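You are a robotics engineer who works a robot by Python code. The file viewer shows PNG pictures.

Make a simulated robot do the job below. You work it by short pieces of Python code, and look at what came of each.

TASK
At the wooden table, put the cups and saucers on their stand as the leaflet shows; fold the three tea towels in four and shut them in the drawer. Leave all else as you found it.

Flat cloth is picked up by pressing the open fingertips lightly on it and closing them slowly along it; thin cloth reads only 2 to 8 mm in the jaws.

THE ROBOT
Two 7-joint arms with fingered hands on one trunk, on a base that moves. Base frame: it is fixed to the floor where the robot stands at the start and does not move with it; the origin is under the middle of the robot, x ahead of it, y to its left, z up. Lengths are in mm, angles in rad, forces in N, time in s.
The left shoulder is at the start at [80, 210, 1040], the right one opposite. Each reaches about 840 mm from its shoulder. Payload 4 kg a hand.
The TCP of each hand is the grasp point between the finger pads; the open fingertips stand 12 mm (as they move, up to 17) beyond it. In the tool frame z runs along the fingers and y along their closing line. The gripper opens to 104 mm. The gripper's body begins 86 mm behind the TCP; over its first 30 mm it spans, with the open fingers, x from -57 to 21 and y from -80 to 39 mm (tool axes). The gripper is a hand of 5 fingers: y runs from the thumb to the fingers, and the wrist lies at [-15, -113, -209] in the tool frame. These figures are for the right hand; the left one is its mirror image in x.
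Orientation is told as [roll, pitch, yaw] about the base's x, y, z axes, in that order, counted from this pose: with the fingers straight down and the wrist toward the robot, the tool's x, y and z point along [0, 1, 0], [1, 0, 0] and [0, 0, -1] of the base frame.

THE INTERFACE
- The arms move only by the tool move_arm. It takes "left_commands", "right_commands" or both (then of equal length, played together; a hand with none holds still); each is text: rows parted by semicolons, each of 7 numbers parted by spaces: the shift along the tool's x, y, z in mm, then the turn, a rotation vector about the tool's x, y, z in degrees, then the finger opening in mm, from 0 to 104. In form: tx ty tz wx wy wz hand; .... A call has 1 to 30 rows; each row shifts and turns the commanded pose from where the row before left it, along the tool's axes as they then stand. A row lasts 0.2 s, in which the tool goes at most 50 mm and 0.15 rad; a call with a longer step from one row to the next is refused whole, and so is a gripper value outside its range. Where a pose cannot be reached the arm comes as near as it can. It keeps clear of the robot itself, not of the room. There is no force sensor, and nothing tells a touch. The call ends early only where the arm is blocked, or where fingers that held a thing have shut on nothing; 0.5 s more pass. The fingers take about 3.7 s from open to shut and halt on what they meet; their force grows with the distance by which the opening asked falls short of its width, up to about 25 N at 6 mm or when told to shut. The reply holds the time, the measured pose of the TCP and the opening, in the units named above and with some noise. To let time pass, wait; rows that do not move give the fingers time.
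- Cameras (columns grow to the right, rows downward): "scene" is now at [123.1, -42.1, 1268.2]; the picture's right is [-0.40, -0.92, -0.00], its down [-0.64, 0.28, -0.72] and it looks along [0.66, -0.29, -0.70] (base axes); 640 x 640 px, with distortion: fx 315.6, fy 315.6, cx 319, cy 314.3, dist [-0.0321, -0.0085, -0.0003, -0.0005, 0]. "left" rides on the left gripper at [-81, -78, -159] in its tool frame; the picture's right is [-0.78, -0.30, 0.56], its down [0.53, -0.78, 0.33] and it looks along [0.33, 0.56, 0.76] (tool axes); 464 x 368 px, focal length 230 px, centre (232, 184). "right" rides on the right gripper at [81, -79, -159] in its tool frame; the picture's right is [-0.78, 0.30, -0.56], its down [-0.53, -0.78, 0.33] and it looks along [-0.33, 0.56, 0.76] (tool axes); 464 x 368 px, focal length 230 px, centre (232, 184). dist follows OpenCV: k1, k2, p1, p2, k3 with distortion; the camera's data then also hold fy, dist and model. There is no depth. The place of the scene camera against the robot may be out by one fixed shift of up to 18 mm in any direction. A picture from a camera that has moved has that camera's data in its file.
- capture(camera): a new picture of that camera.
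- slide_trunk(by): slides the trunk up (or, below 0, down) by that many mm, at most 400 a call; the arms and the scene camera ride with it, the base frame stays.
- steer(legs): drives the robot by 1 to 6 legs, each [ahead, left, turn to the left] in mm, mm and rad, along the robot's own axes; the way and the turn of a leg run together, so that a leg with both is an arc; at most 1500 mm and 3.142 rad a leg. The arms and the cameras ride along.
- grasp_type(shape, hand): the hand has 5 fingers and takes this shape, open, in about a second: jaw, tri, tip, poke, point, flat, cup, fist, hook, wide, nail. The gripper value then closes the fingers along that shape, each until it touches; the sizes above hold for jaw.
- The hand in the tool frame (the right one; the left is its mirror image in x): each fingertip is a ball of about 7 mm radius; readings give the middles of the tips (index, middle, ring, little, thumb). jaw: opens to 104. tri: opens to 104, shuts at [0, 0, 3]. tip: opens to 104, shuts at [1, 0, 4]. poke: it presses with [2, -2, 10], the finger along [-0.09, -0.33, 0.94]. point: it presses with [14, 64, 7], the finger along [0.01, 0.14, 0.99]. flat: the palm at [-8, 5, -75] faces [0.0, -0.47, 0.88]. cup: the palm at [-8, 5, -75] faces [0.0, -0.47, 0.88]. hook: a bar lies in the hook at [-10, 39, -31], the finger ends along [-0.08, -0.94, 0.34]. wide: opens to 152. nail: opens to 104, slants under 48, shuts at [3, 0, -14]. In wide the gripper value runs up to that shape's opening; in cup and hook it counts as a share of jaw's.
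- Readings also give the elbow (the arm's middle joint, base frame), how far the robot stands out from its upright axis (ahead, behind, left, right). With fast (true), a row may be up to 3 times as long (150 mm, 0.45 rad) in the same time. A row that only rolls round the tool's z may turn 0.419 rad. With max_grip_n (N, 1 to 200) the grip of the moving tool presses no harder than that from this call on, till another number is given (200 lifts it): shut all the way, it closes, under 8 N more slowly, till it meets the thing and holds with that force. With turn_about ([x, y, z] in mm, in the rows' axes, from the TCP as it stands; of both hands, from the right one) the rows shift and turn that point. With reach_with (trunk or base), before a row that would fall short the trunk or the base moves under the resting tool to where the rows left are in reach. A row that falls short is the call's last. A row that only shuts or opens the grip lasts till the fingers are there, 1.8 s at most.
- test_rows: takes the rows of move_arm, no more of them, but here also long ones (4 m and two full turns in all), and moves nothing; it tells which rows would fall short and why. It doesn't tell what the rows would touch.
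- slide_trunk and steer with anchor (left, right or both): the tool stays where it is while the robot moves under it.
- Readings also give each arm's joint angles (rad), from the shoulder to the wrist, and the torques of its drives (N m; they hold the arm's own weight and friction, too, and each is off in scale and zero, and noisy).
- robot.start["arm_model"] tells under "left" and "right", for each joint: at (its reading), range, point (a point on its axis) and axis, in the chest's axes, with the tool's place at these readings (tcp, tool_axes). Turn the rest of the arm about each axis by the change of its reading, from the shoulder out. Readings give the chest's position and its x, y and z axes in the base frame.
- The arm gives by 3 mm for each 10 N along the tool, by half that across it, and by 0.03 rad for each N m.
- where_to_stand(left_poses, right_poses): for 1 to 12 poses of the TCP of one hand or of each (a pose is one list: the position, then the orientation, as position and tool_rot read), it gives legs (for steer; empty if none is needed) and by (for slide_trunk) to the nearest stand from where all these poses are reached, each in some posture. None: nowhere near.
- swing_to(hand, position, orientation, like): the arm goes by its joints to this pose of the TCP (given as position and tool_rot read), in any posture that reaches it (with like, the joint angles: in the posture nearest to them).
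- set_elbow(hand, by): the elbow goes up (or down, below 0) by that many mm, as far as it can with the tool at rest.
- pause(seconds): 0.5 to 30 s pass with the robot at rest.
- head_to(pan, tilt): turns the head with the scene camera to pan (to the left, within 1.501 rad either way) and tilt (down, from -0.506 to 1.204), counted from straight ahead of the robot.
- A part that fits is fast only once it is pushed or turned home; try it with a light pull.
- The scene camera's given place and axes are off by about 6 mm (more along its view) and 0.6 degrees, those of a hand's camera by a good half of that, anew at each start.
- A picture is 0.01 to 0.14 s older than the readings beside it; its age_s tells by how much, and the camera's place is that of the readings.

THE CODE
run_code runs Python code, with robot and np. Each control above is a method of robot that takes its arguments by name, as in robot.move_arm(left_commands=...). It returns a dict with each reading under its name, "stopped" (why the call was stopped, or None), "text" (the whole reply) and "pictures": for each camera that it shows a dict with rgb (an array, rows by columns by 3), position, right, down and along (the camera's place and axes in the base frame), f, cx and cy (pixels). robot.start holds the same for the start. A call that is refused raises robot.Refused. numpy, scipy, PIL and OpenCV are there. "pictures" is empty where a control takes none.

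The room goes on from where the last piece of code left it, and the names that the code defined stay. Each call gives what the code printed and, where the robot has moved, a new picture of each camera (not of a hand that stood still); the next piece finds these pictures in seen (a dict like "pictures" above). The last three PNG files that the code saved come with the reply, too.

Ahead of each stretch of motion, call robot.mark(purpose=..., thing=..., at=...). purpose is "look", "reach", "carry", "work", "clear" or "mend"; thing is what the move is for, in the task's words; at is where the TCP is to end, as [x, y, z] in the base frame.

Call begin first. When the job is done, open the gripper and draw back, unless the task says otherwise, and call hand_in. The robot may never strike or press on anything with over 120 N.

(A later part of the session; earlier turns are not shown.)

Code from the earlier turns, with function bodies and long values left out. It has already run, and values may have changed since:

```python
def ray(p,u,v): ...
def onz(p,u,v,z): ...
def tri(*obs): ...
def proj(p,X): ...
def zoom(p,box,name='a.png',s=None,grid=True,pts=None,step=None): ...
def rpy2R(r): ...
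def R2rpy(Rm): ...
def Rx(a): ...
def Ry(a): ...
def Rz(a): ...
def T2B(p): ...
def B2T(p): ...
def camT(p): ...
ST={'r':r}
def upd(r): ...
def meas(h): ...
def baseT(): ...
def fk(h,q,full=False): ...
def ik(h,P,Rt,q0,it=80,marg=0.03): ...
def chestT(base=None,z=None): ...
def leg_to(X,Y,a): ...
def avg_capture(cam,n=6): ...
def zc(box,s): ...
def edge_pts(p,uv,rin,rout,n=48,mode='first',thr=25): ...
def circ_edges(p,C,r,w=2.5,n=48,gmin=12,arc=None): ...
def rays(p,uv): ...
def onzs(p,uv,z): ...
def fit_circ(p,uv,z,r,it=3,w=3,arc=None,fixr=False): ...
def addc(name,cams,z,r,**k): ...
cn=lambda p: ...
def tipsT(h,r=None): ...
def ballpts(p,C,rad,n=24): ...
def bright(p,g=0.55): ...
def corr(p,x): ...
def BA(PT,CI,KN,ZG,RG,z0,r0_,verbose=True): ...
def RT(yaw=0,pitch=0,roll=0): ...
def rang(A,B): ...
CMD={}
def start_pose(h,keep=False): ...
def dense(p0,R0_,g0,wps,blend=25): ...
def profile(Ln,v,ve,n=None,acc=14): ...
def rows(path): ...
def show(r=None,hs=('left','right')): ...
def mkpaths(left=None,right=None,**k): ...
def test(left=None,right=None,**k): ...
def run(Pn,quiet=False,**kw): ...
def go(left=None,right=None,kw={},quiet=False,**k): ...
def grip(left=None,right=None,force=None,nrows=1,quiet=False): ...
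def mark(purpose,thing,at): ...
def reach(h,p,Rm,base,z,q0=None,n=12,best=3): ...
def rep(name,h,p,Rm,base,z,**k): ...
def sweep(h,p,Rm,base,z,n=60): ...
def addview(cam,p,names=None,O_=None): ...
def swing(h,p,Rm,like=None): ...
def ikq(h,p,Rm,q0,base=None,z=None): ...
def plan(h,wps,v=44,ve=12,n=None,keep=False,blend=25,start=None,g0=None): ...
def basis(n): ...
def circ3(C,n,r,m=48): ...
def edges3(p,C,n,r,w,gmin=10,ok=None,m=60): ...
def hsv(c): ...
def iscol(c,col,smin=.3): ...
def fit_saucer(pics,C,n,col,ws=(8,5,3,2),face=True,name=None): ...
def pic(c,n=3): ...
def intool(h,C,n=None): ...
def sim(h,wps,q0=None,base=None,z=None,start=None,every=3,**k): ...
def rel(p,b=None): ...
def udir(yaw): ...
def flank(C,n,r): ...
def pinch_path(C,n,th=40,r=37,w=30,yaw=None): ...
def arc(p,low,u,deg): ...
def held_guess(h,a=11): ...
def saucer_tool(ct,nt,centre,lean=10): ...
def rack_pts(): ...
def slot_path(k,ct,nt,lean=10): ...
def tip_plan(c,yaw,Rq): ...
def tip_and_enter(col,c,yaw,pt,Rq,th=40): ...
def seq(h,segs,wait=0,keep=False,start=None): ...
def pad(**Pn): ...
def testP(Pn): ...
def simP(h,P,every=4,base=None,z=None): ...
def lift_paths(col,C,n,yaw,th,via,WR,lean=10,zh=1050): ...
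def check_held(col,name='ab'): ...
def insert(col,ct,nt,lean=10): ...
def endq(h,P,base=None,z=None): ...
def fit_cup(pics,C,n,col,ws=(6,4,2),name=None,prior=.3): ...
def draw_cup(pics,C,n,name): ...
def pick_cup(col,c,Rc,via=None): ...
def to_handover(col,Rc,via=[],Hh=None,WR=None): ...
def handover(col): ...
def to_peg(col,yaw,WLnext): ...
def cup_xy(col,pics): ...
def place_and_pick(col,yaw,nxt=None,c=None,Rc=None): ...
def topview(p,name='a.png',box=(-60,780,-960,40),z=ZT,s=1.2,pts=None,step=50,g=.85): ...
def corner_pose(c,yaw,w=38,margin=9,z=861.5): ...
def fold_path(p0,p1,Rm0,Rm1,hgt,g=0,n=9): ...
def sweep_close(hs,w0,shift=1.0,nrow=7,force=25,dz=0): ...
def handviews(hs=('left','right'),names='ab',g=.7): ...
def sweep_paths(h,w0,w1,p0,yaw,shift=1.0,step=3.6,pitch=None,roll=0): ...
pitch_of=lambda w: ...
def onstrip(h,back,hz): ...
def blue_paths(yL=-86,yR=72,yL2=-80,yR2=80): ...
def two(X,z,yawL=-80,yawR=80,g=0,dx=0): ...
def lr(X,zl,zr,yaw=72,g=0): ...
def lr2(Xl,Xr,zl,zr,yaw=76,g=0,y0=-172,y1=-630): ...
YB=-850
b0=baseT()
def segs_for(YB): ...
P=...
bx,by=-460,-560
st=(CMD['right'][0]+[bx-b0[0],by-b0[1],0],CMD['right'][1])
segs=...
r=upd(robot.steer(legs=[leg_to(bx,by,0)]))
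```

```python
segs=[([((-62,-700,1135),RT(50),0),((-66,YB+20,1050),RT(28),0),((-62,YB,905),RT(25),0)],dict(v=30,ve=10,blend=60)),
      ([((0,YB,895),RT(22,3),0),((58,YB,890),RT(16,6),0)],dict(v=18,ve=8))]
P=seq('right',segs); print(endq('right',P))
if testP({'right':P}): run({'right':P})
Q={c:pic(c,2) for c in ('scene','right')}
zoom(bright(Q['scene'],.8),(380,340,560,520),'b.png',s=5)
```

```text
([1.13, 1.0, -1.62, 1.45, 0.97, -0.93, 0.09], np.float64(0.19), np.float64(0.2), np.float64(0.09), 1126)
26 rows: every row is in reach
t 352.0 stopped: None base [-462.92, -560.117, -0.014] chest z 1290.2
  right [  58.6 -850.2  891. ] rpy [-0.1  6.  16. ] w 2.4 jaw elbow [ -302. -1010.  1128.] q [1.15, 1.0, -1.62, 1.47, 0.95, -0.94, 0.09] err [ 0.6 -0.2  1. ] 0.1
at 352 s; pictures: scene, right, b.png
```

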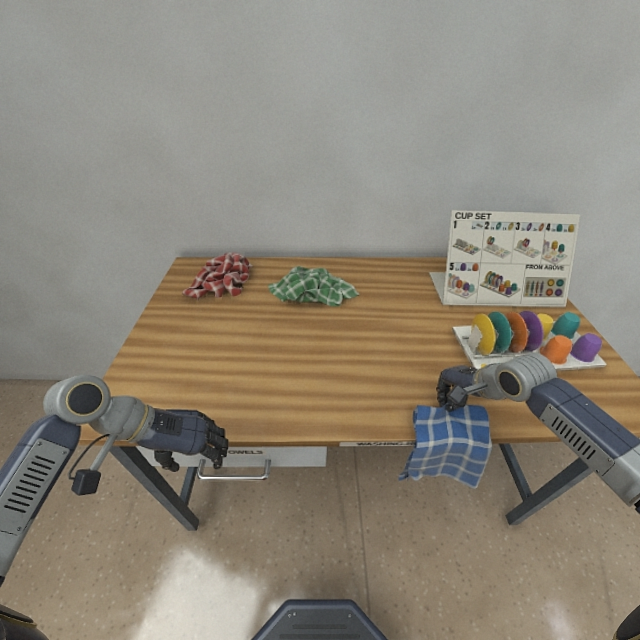

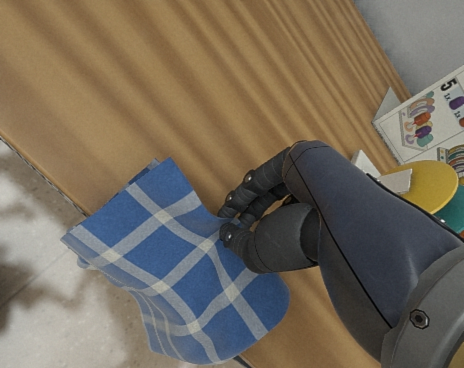

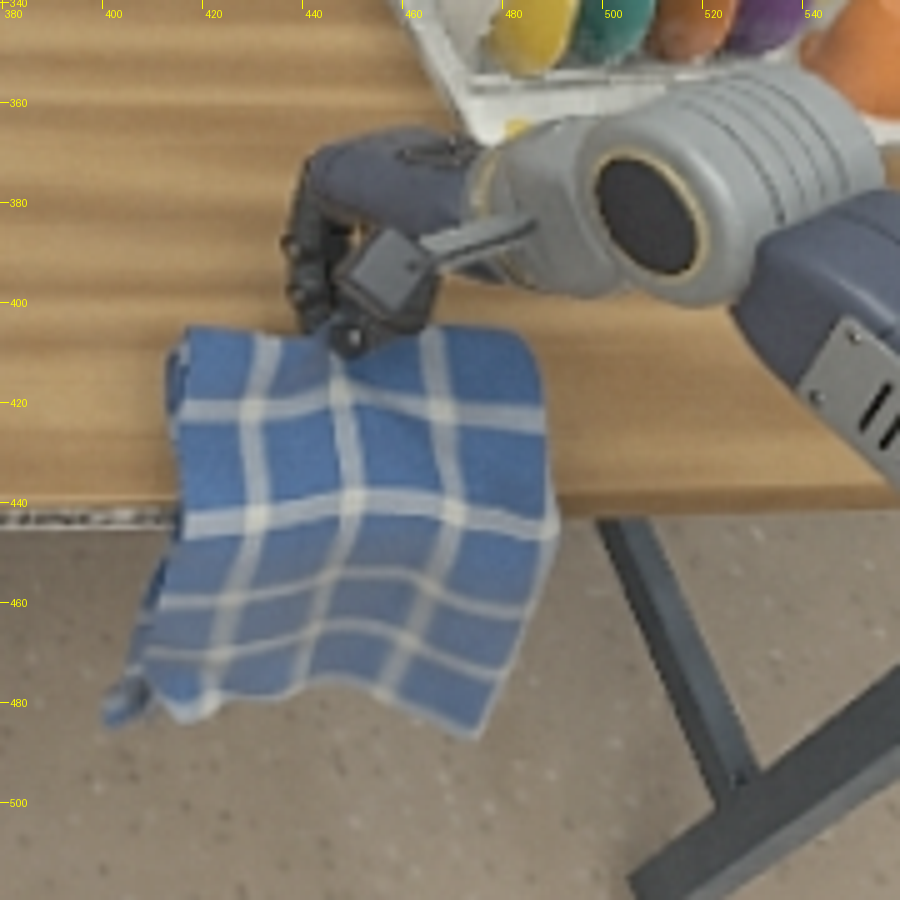

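```python
P=seq('right',[([((130,YB,885),RT(12,2),0),((238,YB,880),RT(10,-2),0)],dict(v=22,ve=8))]); print(endq('right',P))
run({'right':P})
Q={c:pic(c,2) for c in ('scene','right')}
topview(Q['scene'],'b.png',box=(-80,400,-1050,-600),z=860,s=2);
```

```text
([0.52, 1.1, -1.32, 0.6, 1.23, -0.64, -0.18], np.float64(0.56), np.float64(0.0), np.float64(0.12), 1129)
t 356.4 stopped: None base [-462.92, -560.117, -0.014] chest z 1289.3
  right [ 238.2 -850.2  879.2] rpy [ 0.  -1.9 10.1] w 2.4 jaw elbow [-172. -927. 1148.] q [0.56, 1.1, -1.33, 0.64, 1.19, -0.66, -0.15] err [ 0.2 -0.2 -0.8] 0.1
at 356 s; pictures: scene, right, b.png
```

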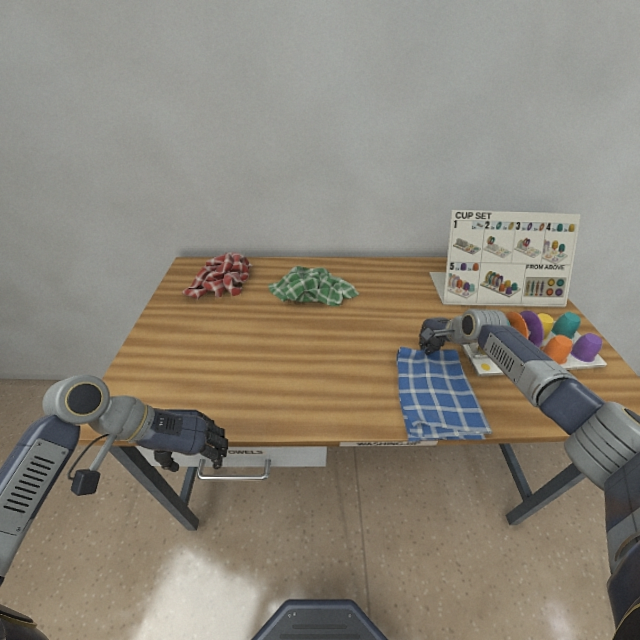

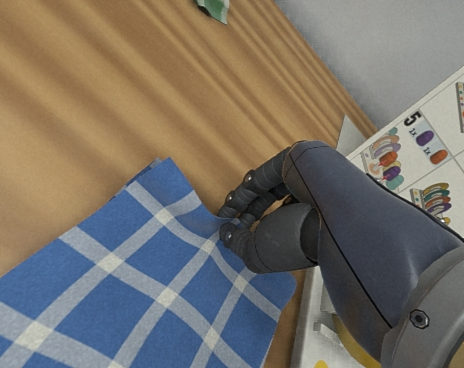

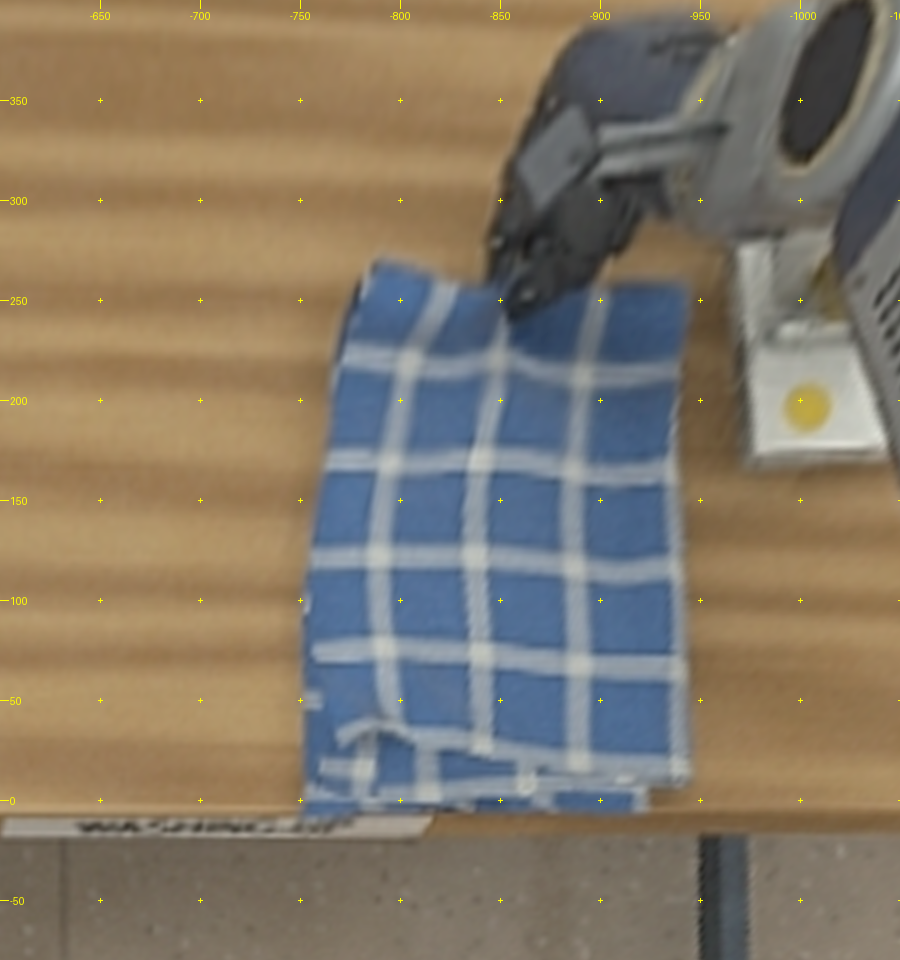

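```python
pe=np.array([263,YB+4,874.])
P=seq('right',[([(pe,RT(10,-2),0)],dict(v=12,ve=6))]); print(endq('right',P))
run({'right':P},quiet=True)
mark('clear','blue tea towel',(215,-790,1000))
P=seq('right',[(5,34),([(pe+[-4,4,45],RT(12,-4),40),((200,-770,1010),RT(25,-15),50)],dict(v=30,ve=10))]); print(endq('right',P))
run({'right':P})
Q={c:pic(c,3) for c in ('scene','right')}
topview(Q['scene'],'b.png',box=(-80,400,-1050,-600),z=860,s=2);
zoom(bright(Q['scene'],.8),(170,235,380,325),'a.png',s=6)
```

```text
([0.36, 1.14, -1.22, 0.33, 1.35, -0.62, -0.38], np.float64(0.29), np.float64(0.1), np.float64(0.14), 1153)
([0.79, 1.12, -1.33, 1.24, 1.15, -0.73, -0.11], np.float64(0.29), np.float64(0.1), np.float64(0.17), 1155)
t 361.2 stopped: None base [-462.92, -560.117, -0.014] chest z 1289.5
  right [ 199.3 -770.4 1010.2] rpy [ -0.4 -15.5  24.8] w 48.4 jaw elbow [-218. -982. 1158.] q [0.82, 1.13, -1.37, 1.28, 1.13, -0.71, -0.06] err [-0.7 -0.4  0.2] 0.7
at 361 s; pictures: scene, right, b.png, a.png
```

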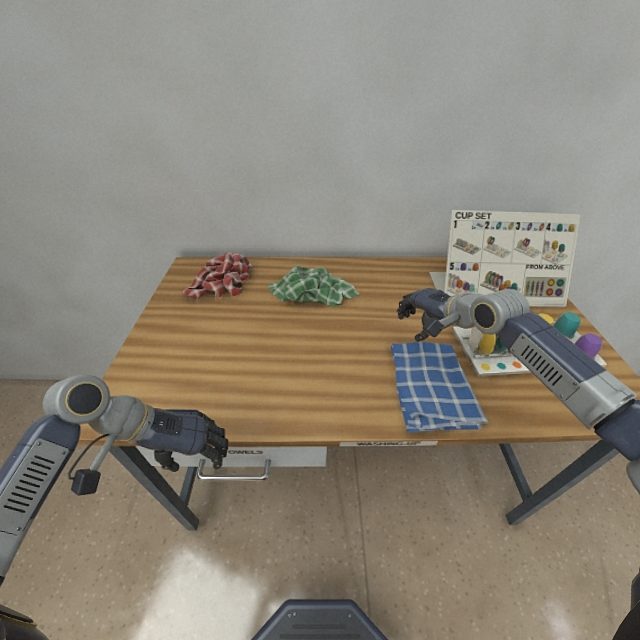

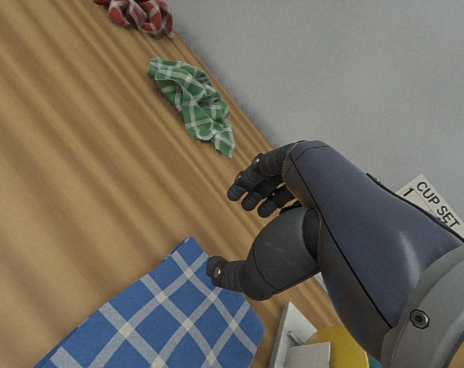

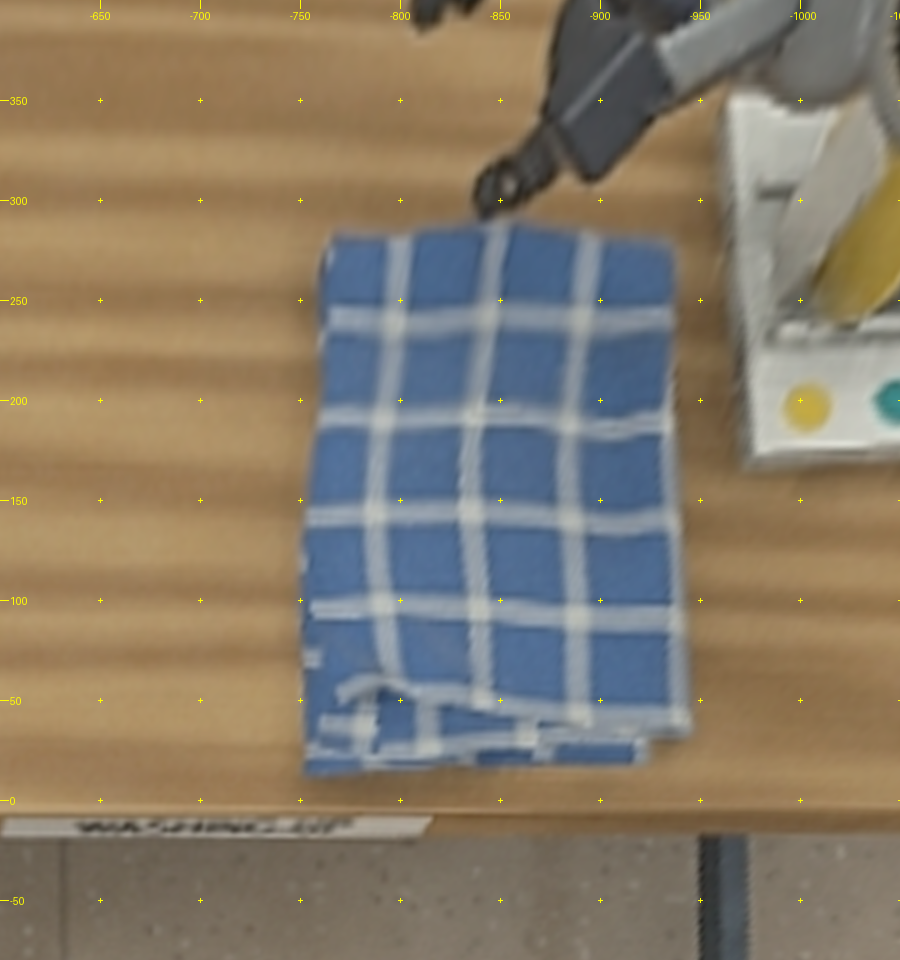

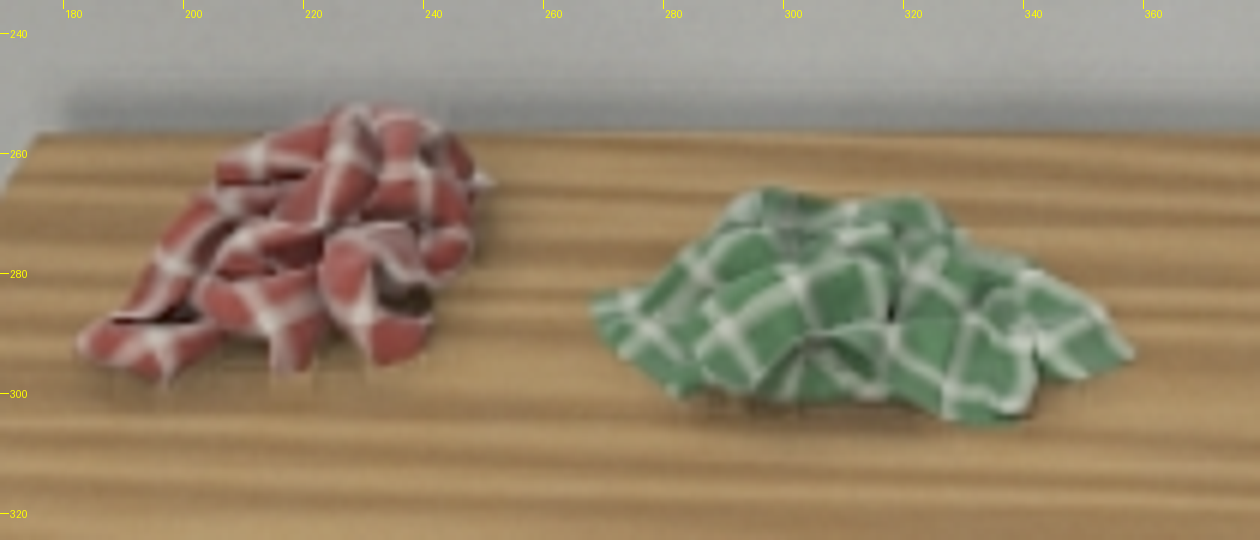

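```python
mark('reach','green tea towel',(525,-695,865))
r=upd(robot.steer(legs=[leg_to(-200,-545,0)])); CMD.clear(); show(r)
Q={c:pic(c,4) for c in ('scene','left','right')}
topview(Q['scene'],'a.png',box=(420,740,-740,-340),z=865,s=2.8,step=25);
```

```text
t 363.8 stopped: None base [-200.062, -539.22, 0.01] chest z 1289.5
  left [ 172.6 -303.6  933.9] rpy [ -0.1   0.4 -79.7] w 58.8 jaw elbow [-120. -121. 1074.] q [1.45, 0.78, -1.5, 1.77, 1.38, -1.51, -1.16] err  
  right [ 468.  -740.2 1009.1] rpy [ -0.2 -15.4  25.8] w 48.4 jaw elbow [  54. -960. 1158.] q [0.82, 1.13, -1.37, 1.28, 1.14, -0.71, -0.07] err
at 364 s; pictures: scene, right, left, a.png
```

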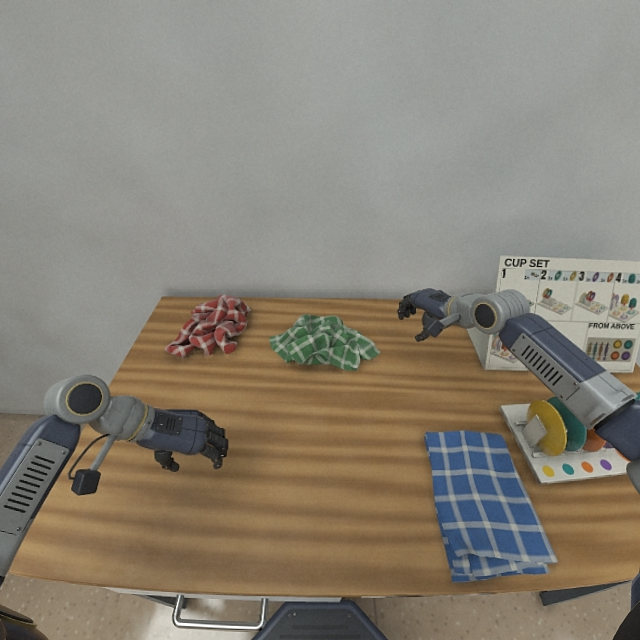

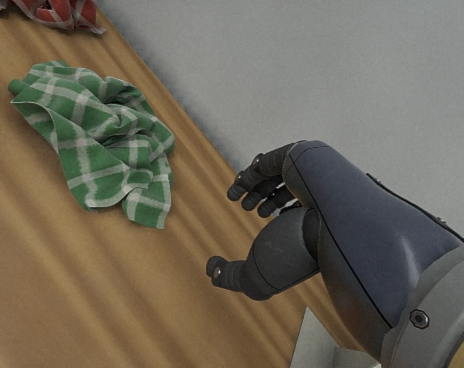

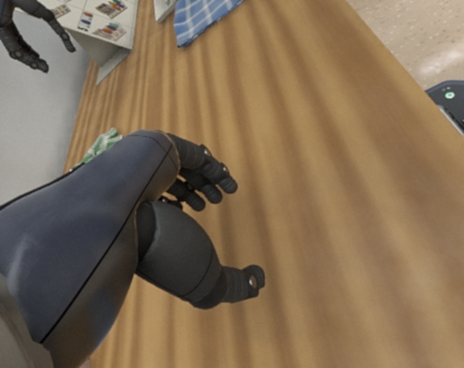

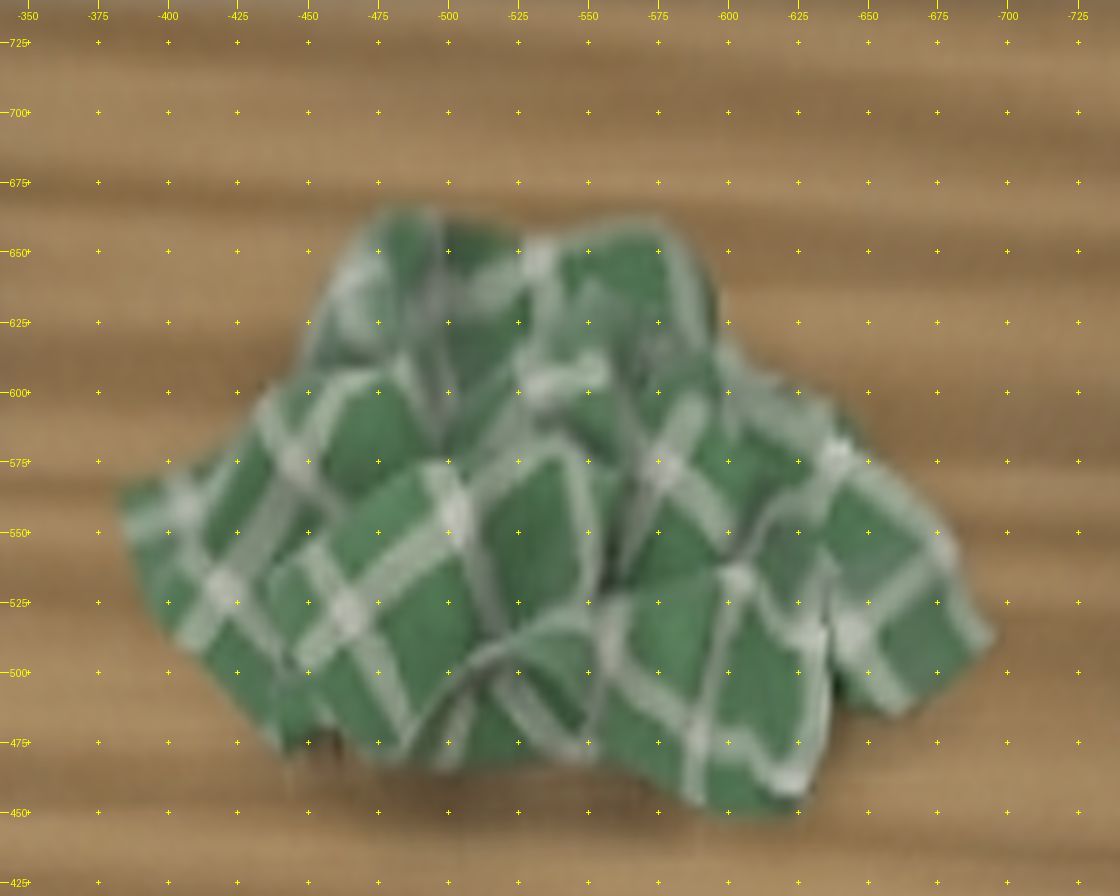

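```python
Q['right']=pic('right',8); Q['scene']=pic('scene',8)
zoom(bright(Q['right'],.65),(0,50,190,240),'a.png',s=6)
zoom(bright(Q['scene'],.7),(262,305,388,380),'b.png',s=10)
zoom(bright(Q['scene'],.7),(158,285,262,370),'c.png',s=10)
```

```text
at 364 s; pictures: a.png, b.png, c.png
```

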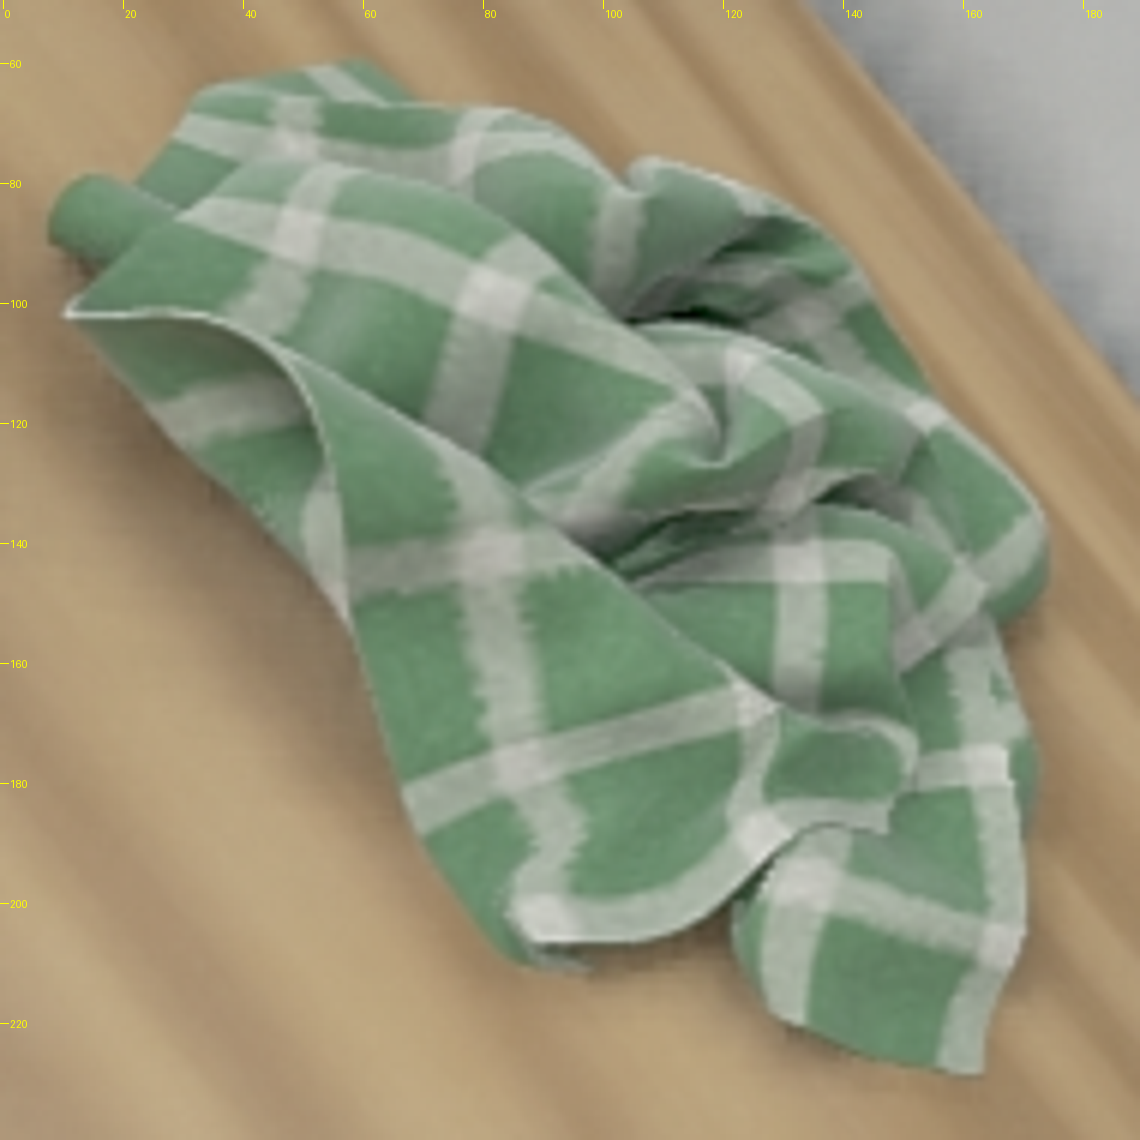

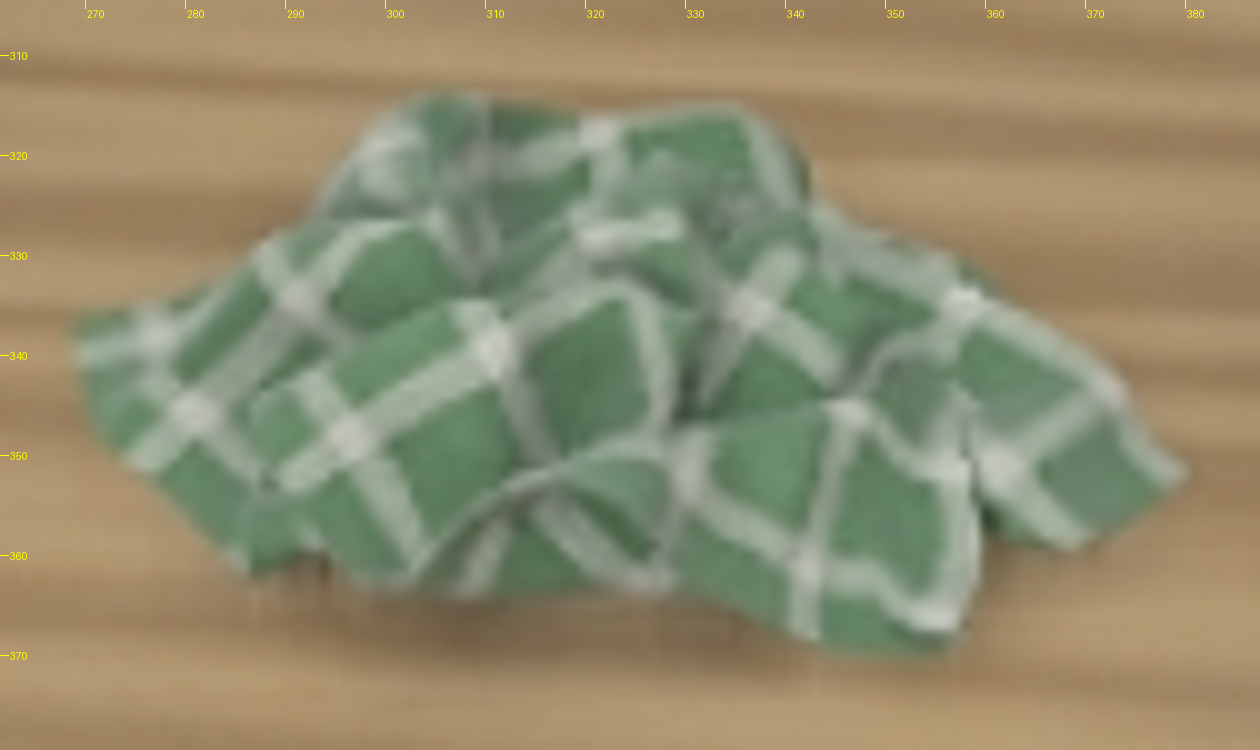

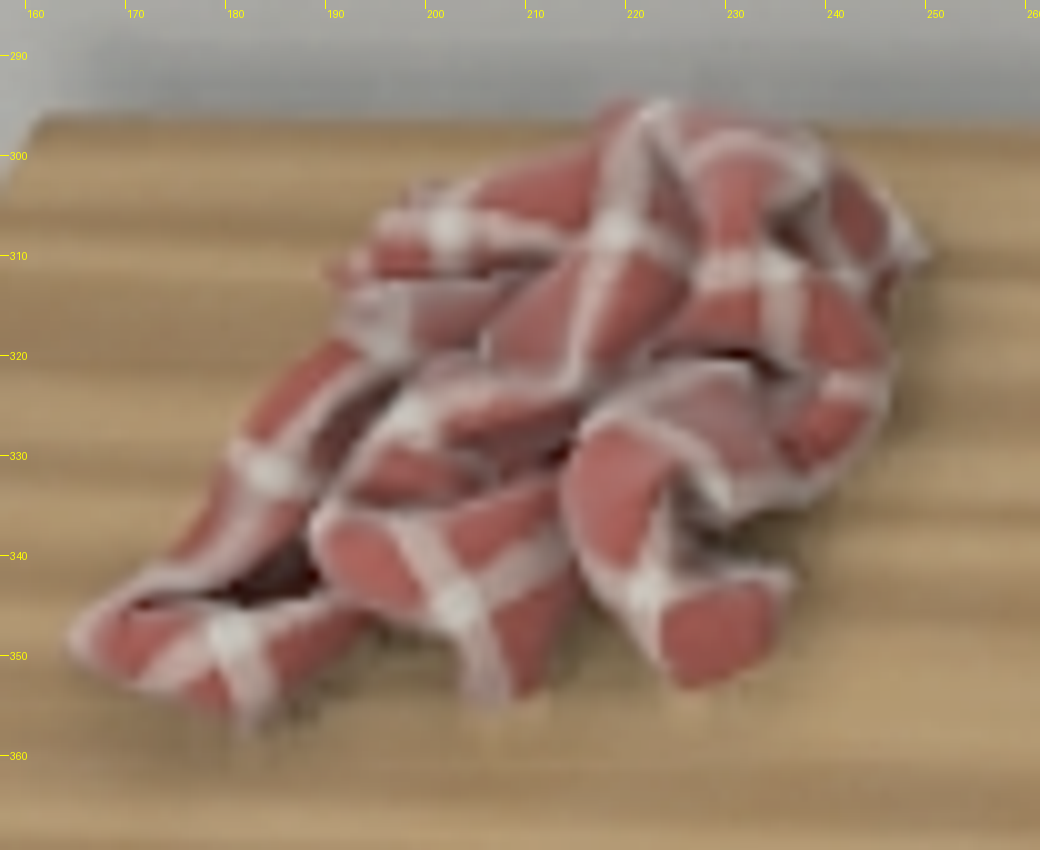

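```python
S,Rr=Q['scene'],Q['right']
for nm,a,b in [('A tip',(163,228),(380,351.3)),('A cross1',(166,207),(372,343.5)),('A cross2',(163,177),(357.5,334.5)),('A inner',(133,196),(361.5,351)),('A long',(131,220),(368.5,359)),
 ('B tip',(147,188),(358.5,344.5)),('B cross',(126,188),(356,351)),('B2',(89,202),(354.5,366)),('B3',(124,167),(346,345.3)),('B edge top',(151,173),(352,339)),('C',(85,178),(342.3,361)),('D',(81,141),(330,351.5)),('L tip',(60,59),(268.5,337))]:
    X,e=tri((Rr,*a),(S,*b)); print(nm,X.round(1),e)
zoom(bright(Rr,.65),(105,150,185,235),'a.png',s=12,step=5)
zoom(bright(S,.7),(335,322,388,375),'b.png',s=18,step=5)
```

```text
A tip [ 524.5 -697.8  853.6] [0.1, 0.1]
A cross1 [ 543.8 -676.3  864.1] [0.1, 0.1]
A cross2 [ 568.1 -636.3  873.9] [0.8, 0.8]
A inner [ 505.8 -642.2  874.7] [0.1, 0.1]
A long [ 496.8 -663.3  851.5] [0.6, 0.6]
B tip [ 539.4 -637.8  863.8] [0.2, 0.2]
B cross [ 506.8 -627.6  872.8] [0.2, 0.2]
B2 [ 462.9 -621.2  863.2] [0.0, 0.0]
B3 [ 522.2 -600.9  877.7] [0.7, 0.7]
B edge top [ 560.  -620.5  865.6] [0.8, 0.8]
C [ 478.7 -590.   862.7] [0.9, 0.9]
D [ 488.5 -556.1  890. ] [0.1, 0.1]
L tip [ 574.4 -378.3  854.2] [0.9, 0.9]
at 364 s; pictures: a.png, b.png
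```

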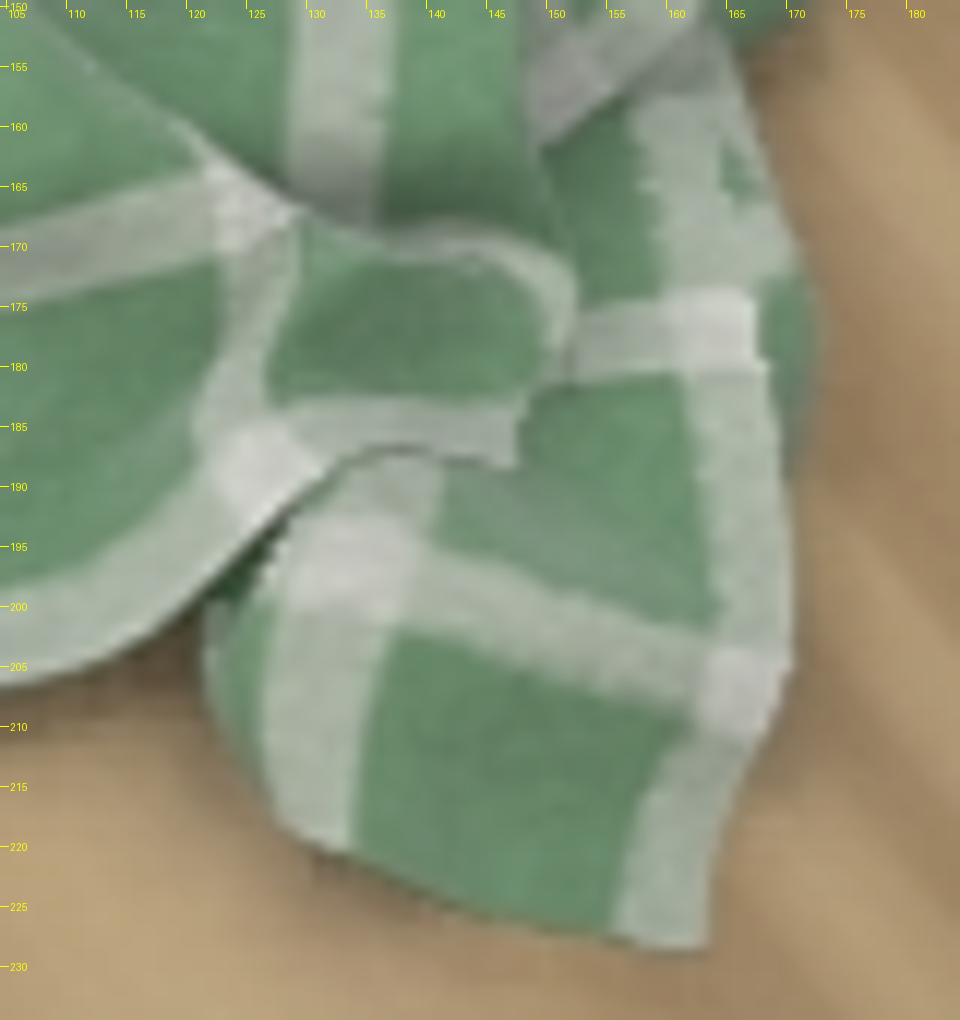

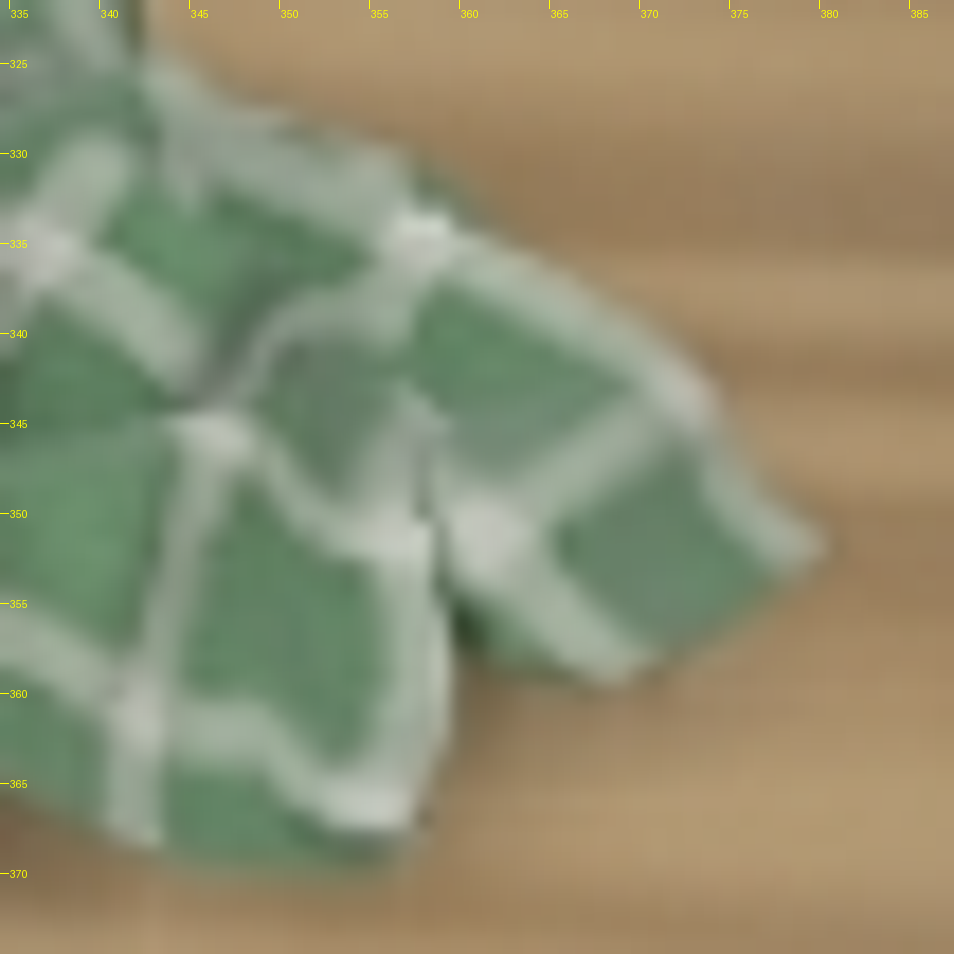

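```python
tipA=np.array([524.5,-697.8,0]); uA=np.array([.73,.68,0]); nA=np.array([.68,-.73,0]); yawA=-42
thA=tipA+20*uA-31*nA; gA=thA+25*udir(yawA); gA[2]=862.4; print(thA,gA)
RA=RT(yawA,-1.5)
for z in (1289,1230,1180):
    print(z,[ (round(m,2),np.round(q,2).tolist()) for m,q,e in reach('right',gA,RA,baseT(),z,q0=np.array(ST['r']['right_joint angles']),n=4,best=1)])
pre=gA+[0,0,145]
Pn=mkpaths(left=[((215,-290,1120),RT(-20,-10,-35),50)],right=[(pre,RA,36)],v=36)
print(endq('left',Pn['left']),endq('right',Pn['right'])); ok=testP(Pn)
```

```text
[ 518.  -661.6    0. ] [ 536.6 -678.3  862.4]
1289 []
1230 [(np.float64(0.08), [-0.21, 1.24, -0.39, 0.12, -0.26, -1.04, 1.24])]
1180 [(np.float64(0.3), [-0.06, 1.37, -1.56, 0.33, 0.83, -1.16, 1.34])]
([1.46, 0.88, -1.07, 1.85, 1.67, -1.42, -0.01], np.float64(0.4), np.float64(0.1), np.float64(0.11), 1074) ([-0.04, 1.36, -1.2, 0.41, 0.51, -1.28, 1.27], np.float64(0.37), np.float64(0.1), np.float64(0.2), 1160)
14 rows: every row is in reach
at 364 s; pictures: scene
```

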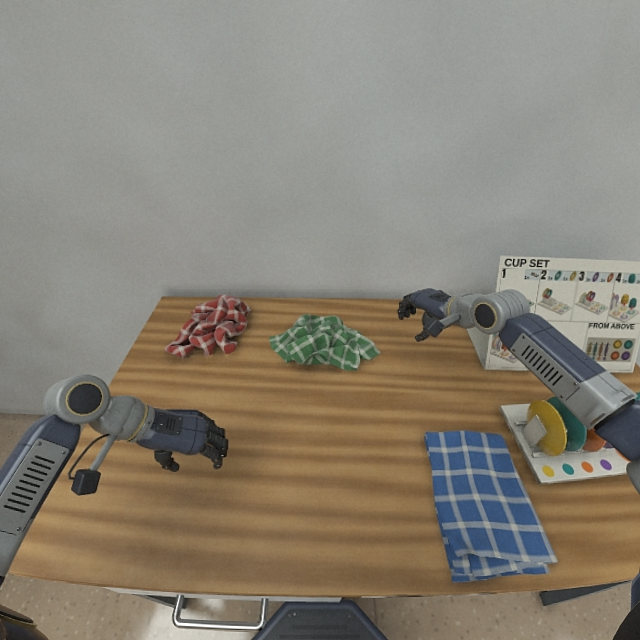

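```python
pre=gA+[0,0,160]
mark('reach','green tea towel',gA)
go(left=[((215,-290,1130),RT(-20,-10,-35),50)],right=[(pre,RA,36)],v=36,quiet=True)
r=upd(robot.slide_trunk(by=-130)); CMD.clear(); show(r)
Q={c:pic(c,3) for c in ('scene','left','right')}
t=tipsT('right'); t2=t.copy(); t2[:,2]=855
zoom(bright(Q['right'],.65),(130,120,330,320),'a.png',s=5,pts=proj(Q['right'],t2)); print(t.round(1))
```

```text
t 370.0 stopped: None base [-200.062, -539.22, 0.01] chest z 1159.8
  left [ 213.5 -290.1 1000.4] rpy [-34.9 -10.2 -20.2] w 50.0 jaw elbow [-121.  -99.  968.] q [1.47, 0.91, -1.06, 1.86, 1.7, -1.43, 0.0] err  
  right [ 534.9 -678.7  894.6] rpy [ -0.1  -1.8 -41.9] w 35.2 jaw elbow [ 175. -766. 1093.] q [0.0, 1.37, -1.19, 0.51, 0.5, -1.35, 1.28] err  
[[ 557.5 -691.   891.2]
 [ 545.5 -703.6  891.7]
 [ 535.1 -717.1  895.9]
 [ 527.9 -729.7  907. ]
 [ 516.2 -661.6  891.3]]
at 370 s; pictures: scene, right, left, a.png
```

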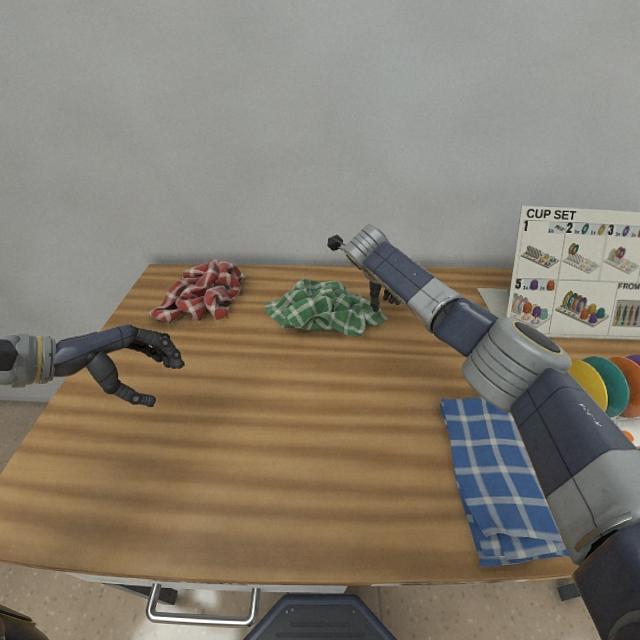

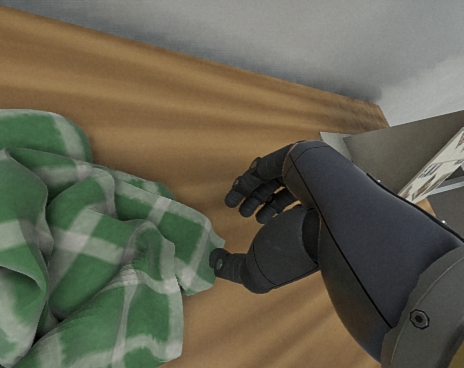

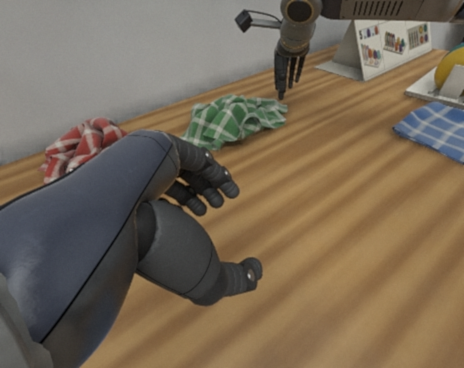

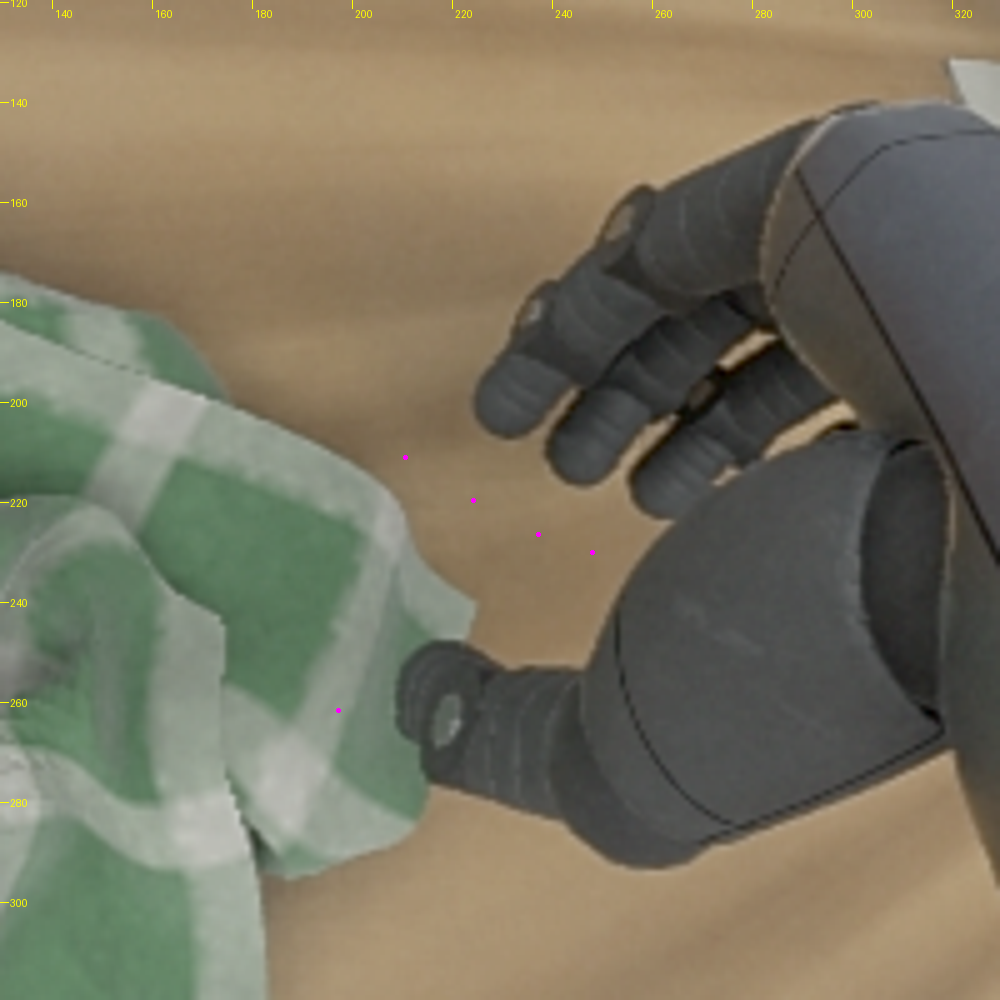

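```python
gA2=gA+[1.5,0,0]
mark('reach','green tea towel',gA2)
P=seq('right',[([(gA2,RA,36)],dict(v=10,ve=4))])
run({'right':P},quiet=True)
show(ST['r'],('right',)); print(tipsT('right').round(1))
P=sweep_paths('right',36,0,gA2,yawA,shift=-0.6,step=4,pitch=lambda w:-1.5); P+=[P[-1]]*3
run({'right':P},max_grip_n=14); print(tipsT('right').round(1))
handviews(('right',),'a')
```

```text
t 371.3 stopped: None base [-200.062, -539.22, 0.01] chest z 1159.8
  right [ 538.4 -677.2  863.6] rpy [  0.2  -1.3 -41.9] w 35.8 jaw elbow [ 173. -754. 1082.] q [-0.04, 1.34, -1.18, 0.42, 0.49, -1.27, 1.29] err [0.3 1.1 1.2] 0.3
[[ 561.  -689.4  860. ]
 [ 549.  -702.   860.4]
 [ 538.6 -715.5  864.5]
 [ 531.4 -728.2  875.5]
 [ 519.7 -660.   860.5]]
t 374.0 stopped: None base [-200.062, -539.22, 0.01] chest z 1159.7
  right [ 530.5 -670.3  861.4] rpy [  0.1  -1.3 -41.9] w 6.8 jaw elbow [ 171. -759. 1077.] q [-0.02, 1.32, -1.19, 0.48, 0.47, -1.3, 1.32] err [ 0.4  0.8 -1. ] 0.2
[[ 541.1 -671.9  858.3]
 [ 528.1 -683.   859.5]
 [ 515.1 -694.6  861.4]
 [ 506.2 -705.9  873.8]
 [ 528.  -665.9  859.7]]
at 374 s; pictures: scene, right, a.png
```

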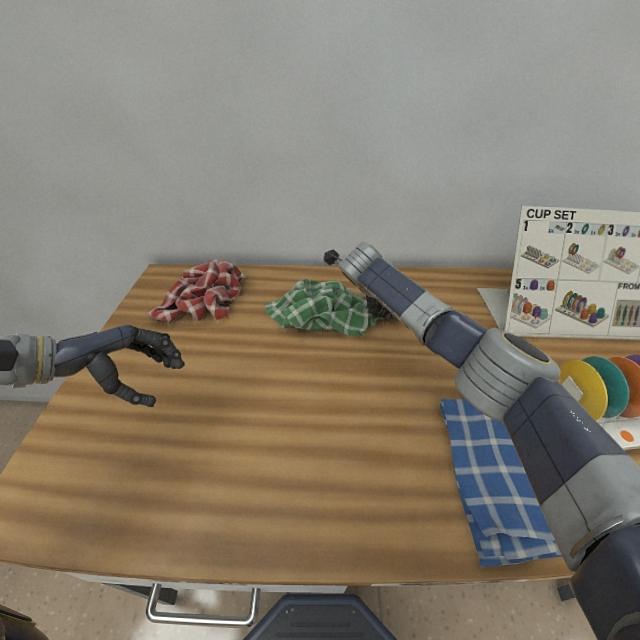

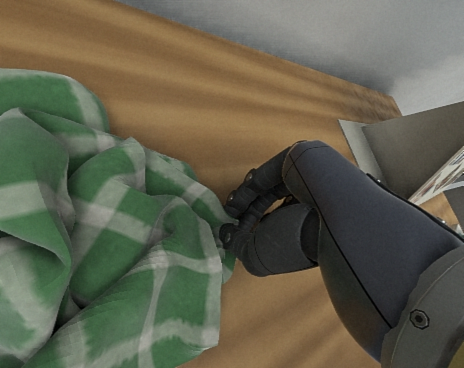

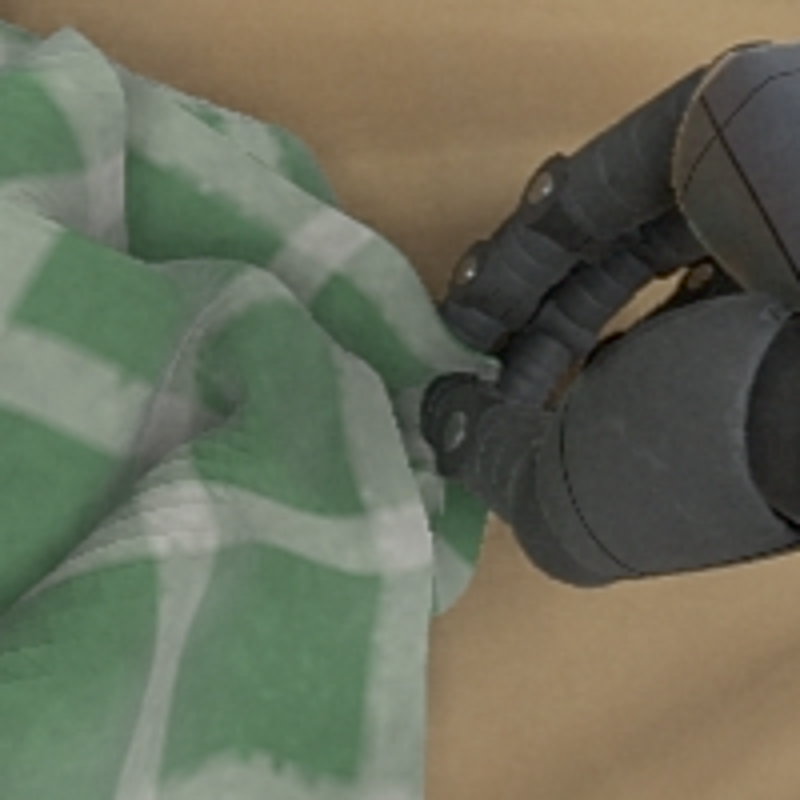

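```python
p=CMD['right'][0]
mark('work','green tea towel',p+[-40,10,110])
go(right=[(p+[-6,4,35],RA,0),(p+[-40,10,110],RT(-30,-6),0)],v=16,ve=6)
Q={c:pic(c,2) for c in ('scene','left','right')}
handviews(('right',),'a')
zoom(bright(Q['left'],.7),(170,30,330,170),'b.png',s=6)
```

```text
t 376.2 stopped: None base [-200.062, -539.22, 0.01] chest z 1159.2
  right [ 489.8 -661.2  972.1] rpy [  0.   -5.9 -30.2] w 3.2 jaw elbow [ 167. -825. 1097.] q [0.2, 1.39, -1.19, 1.04, 0.5, -1.55, 1.23] err [-0.3 -0.1 -0.3] 0.2
at 376 s; pictures: scene, right, a.png, b.png
```

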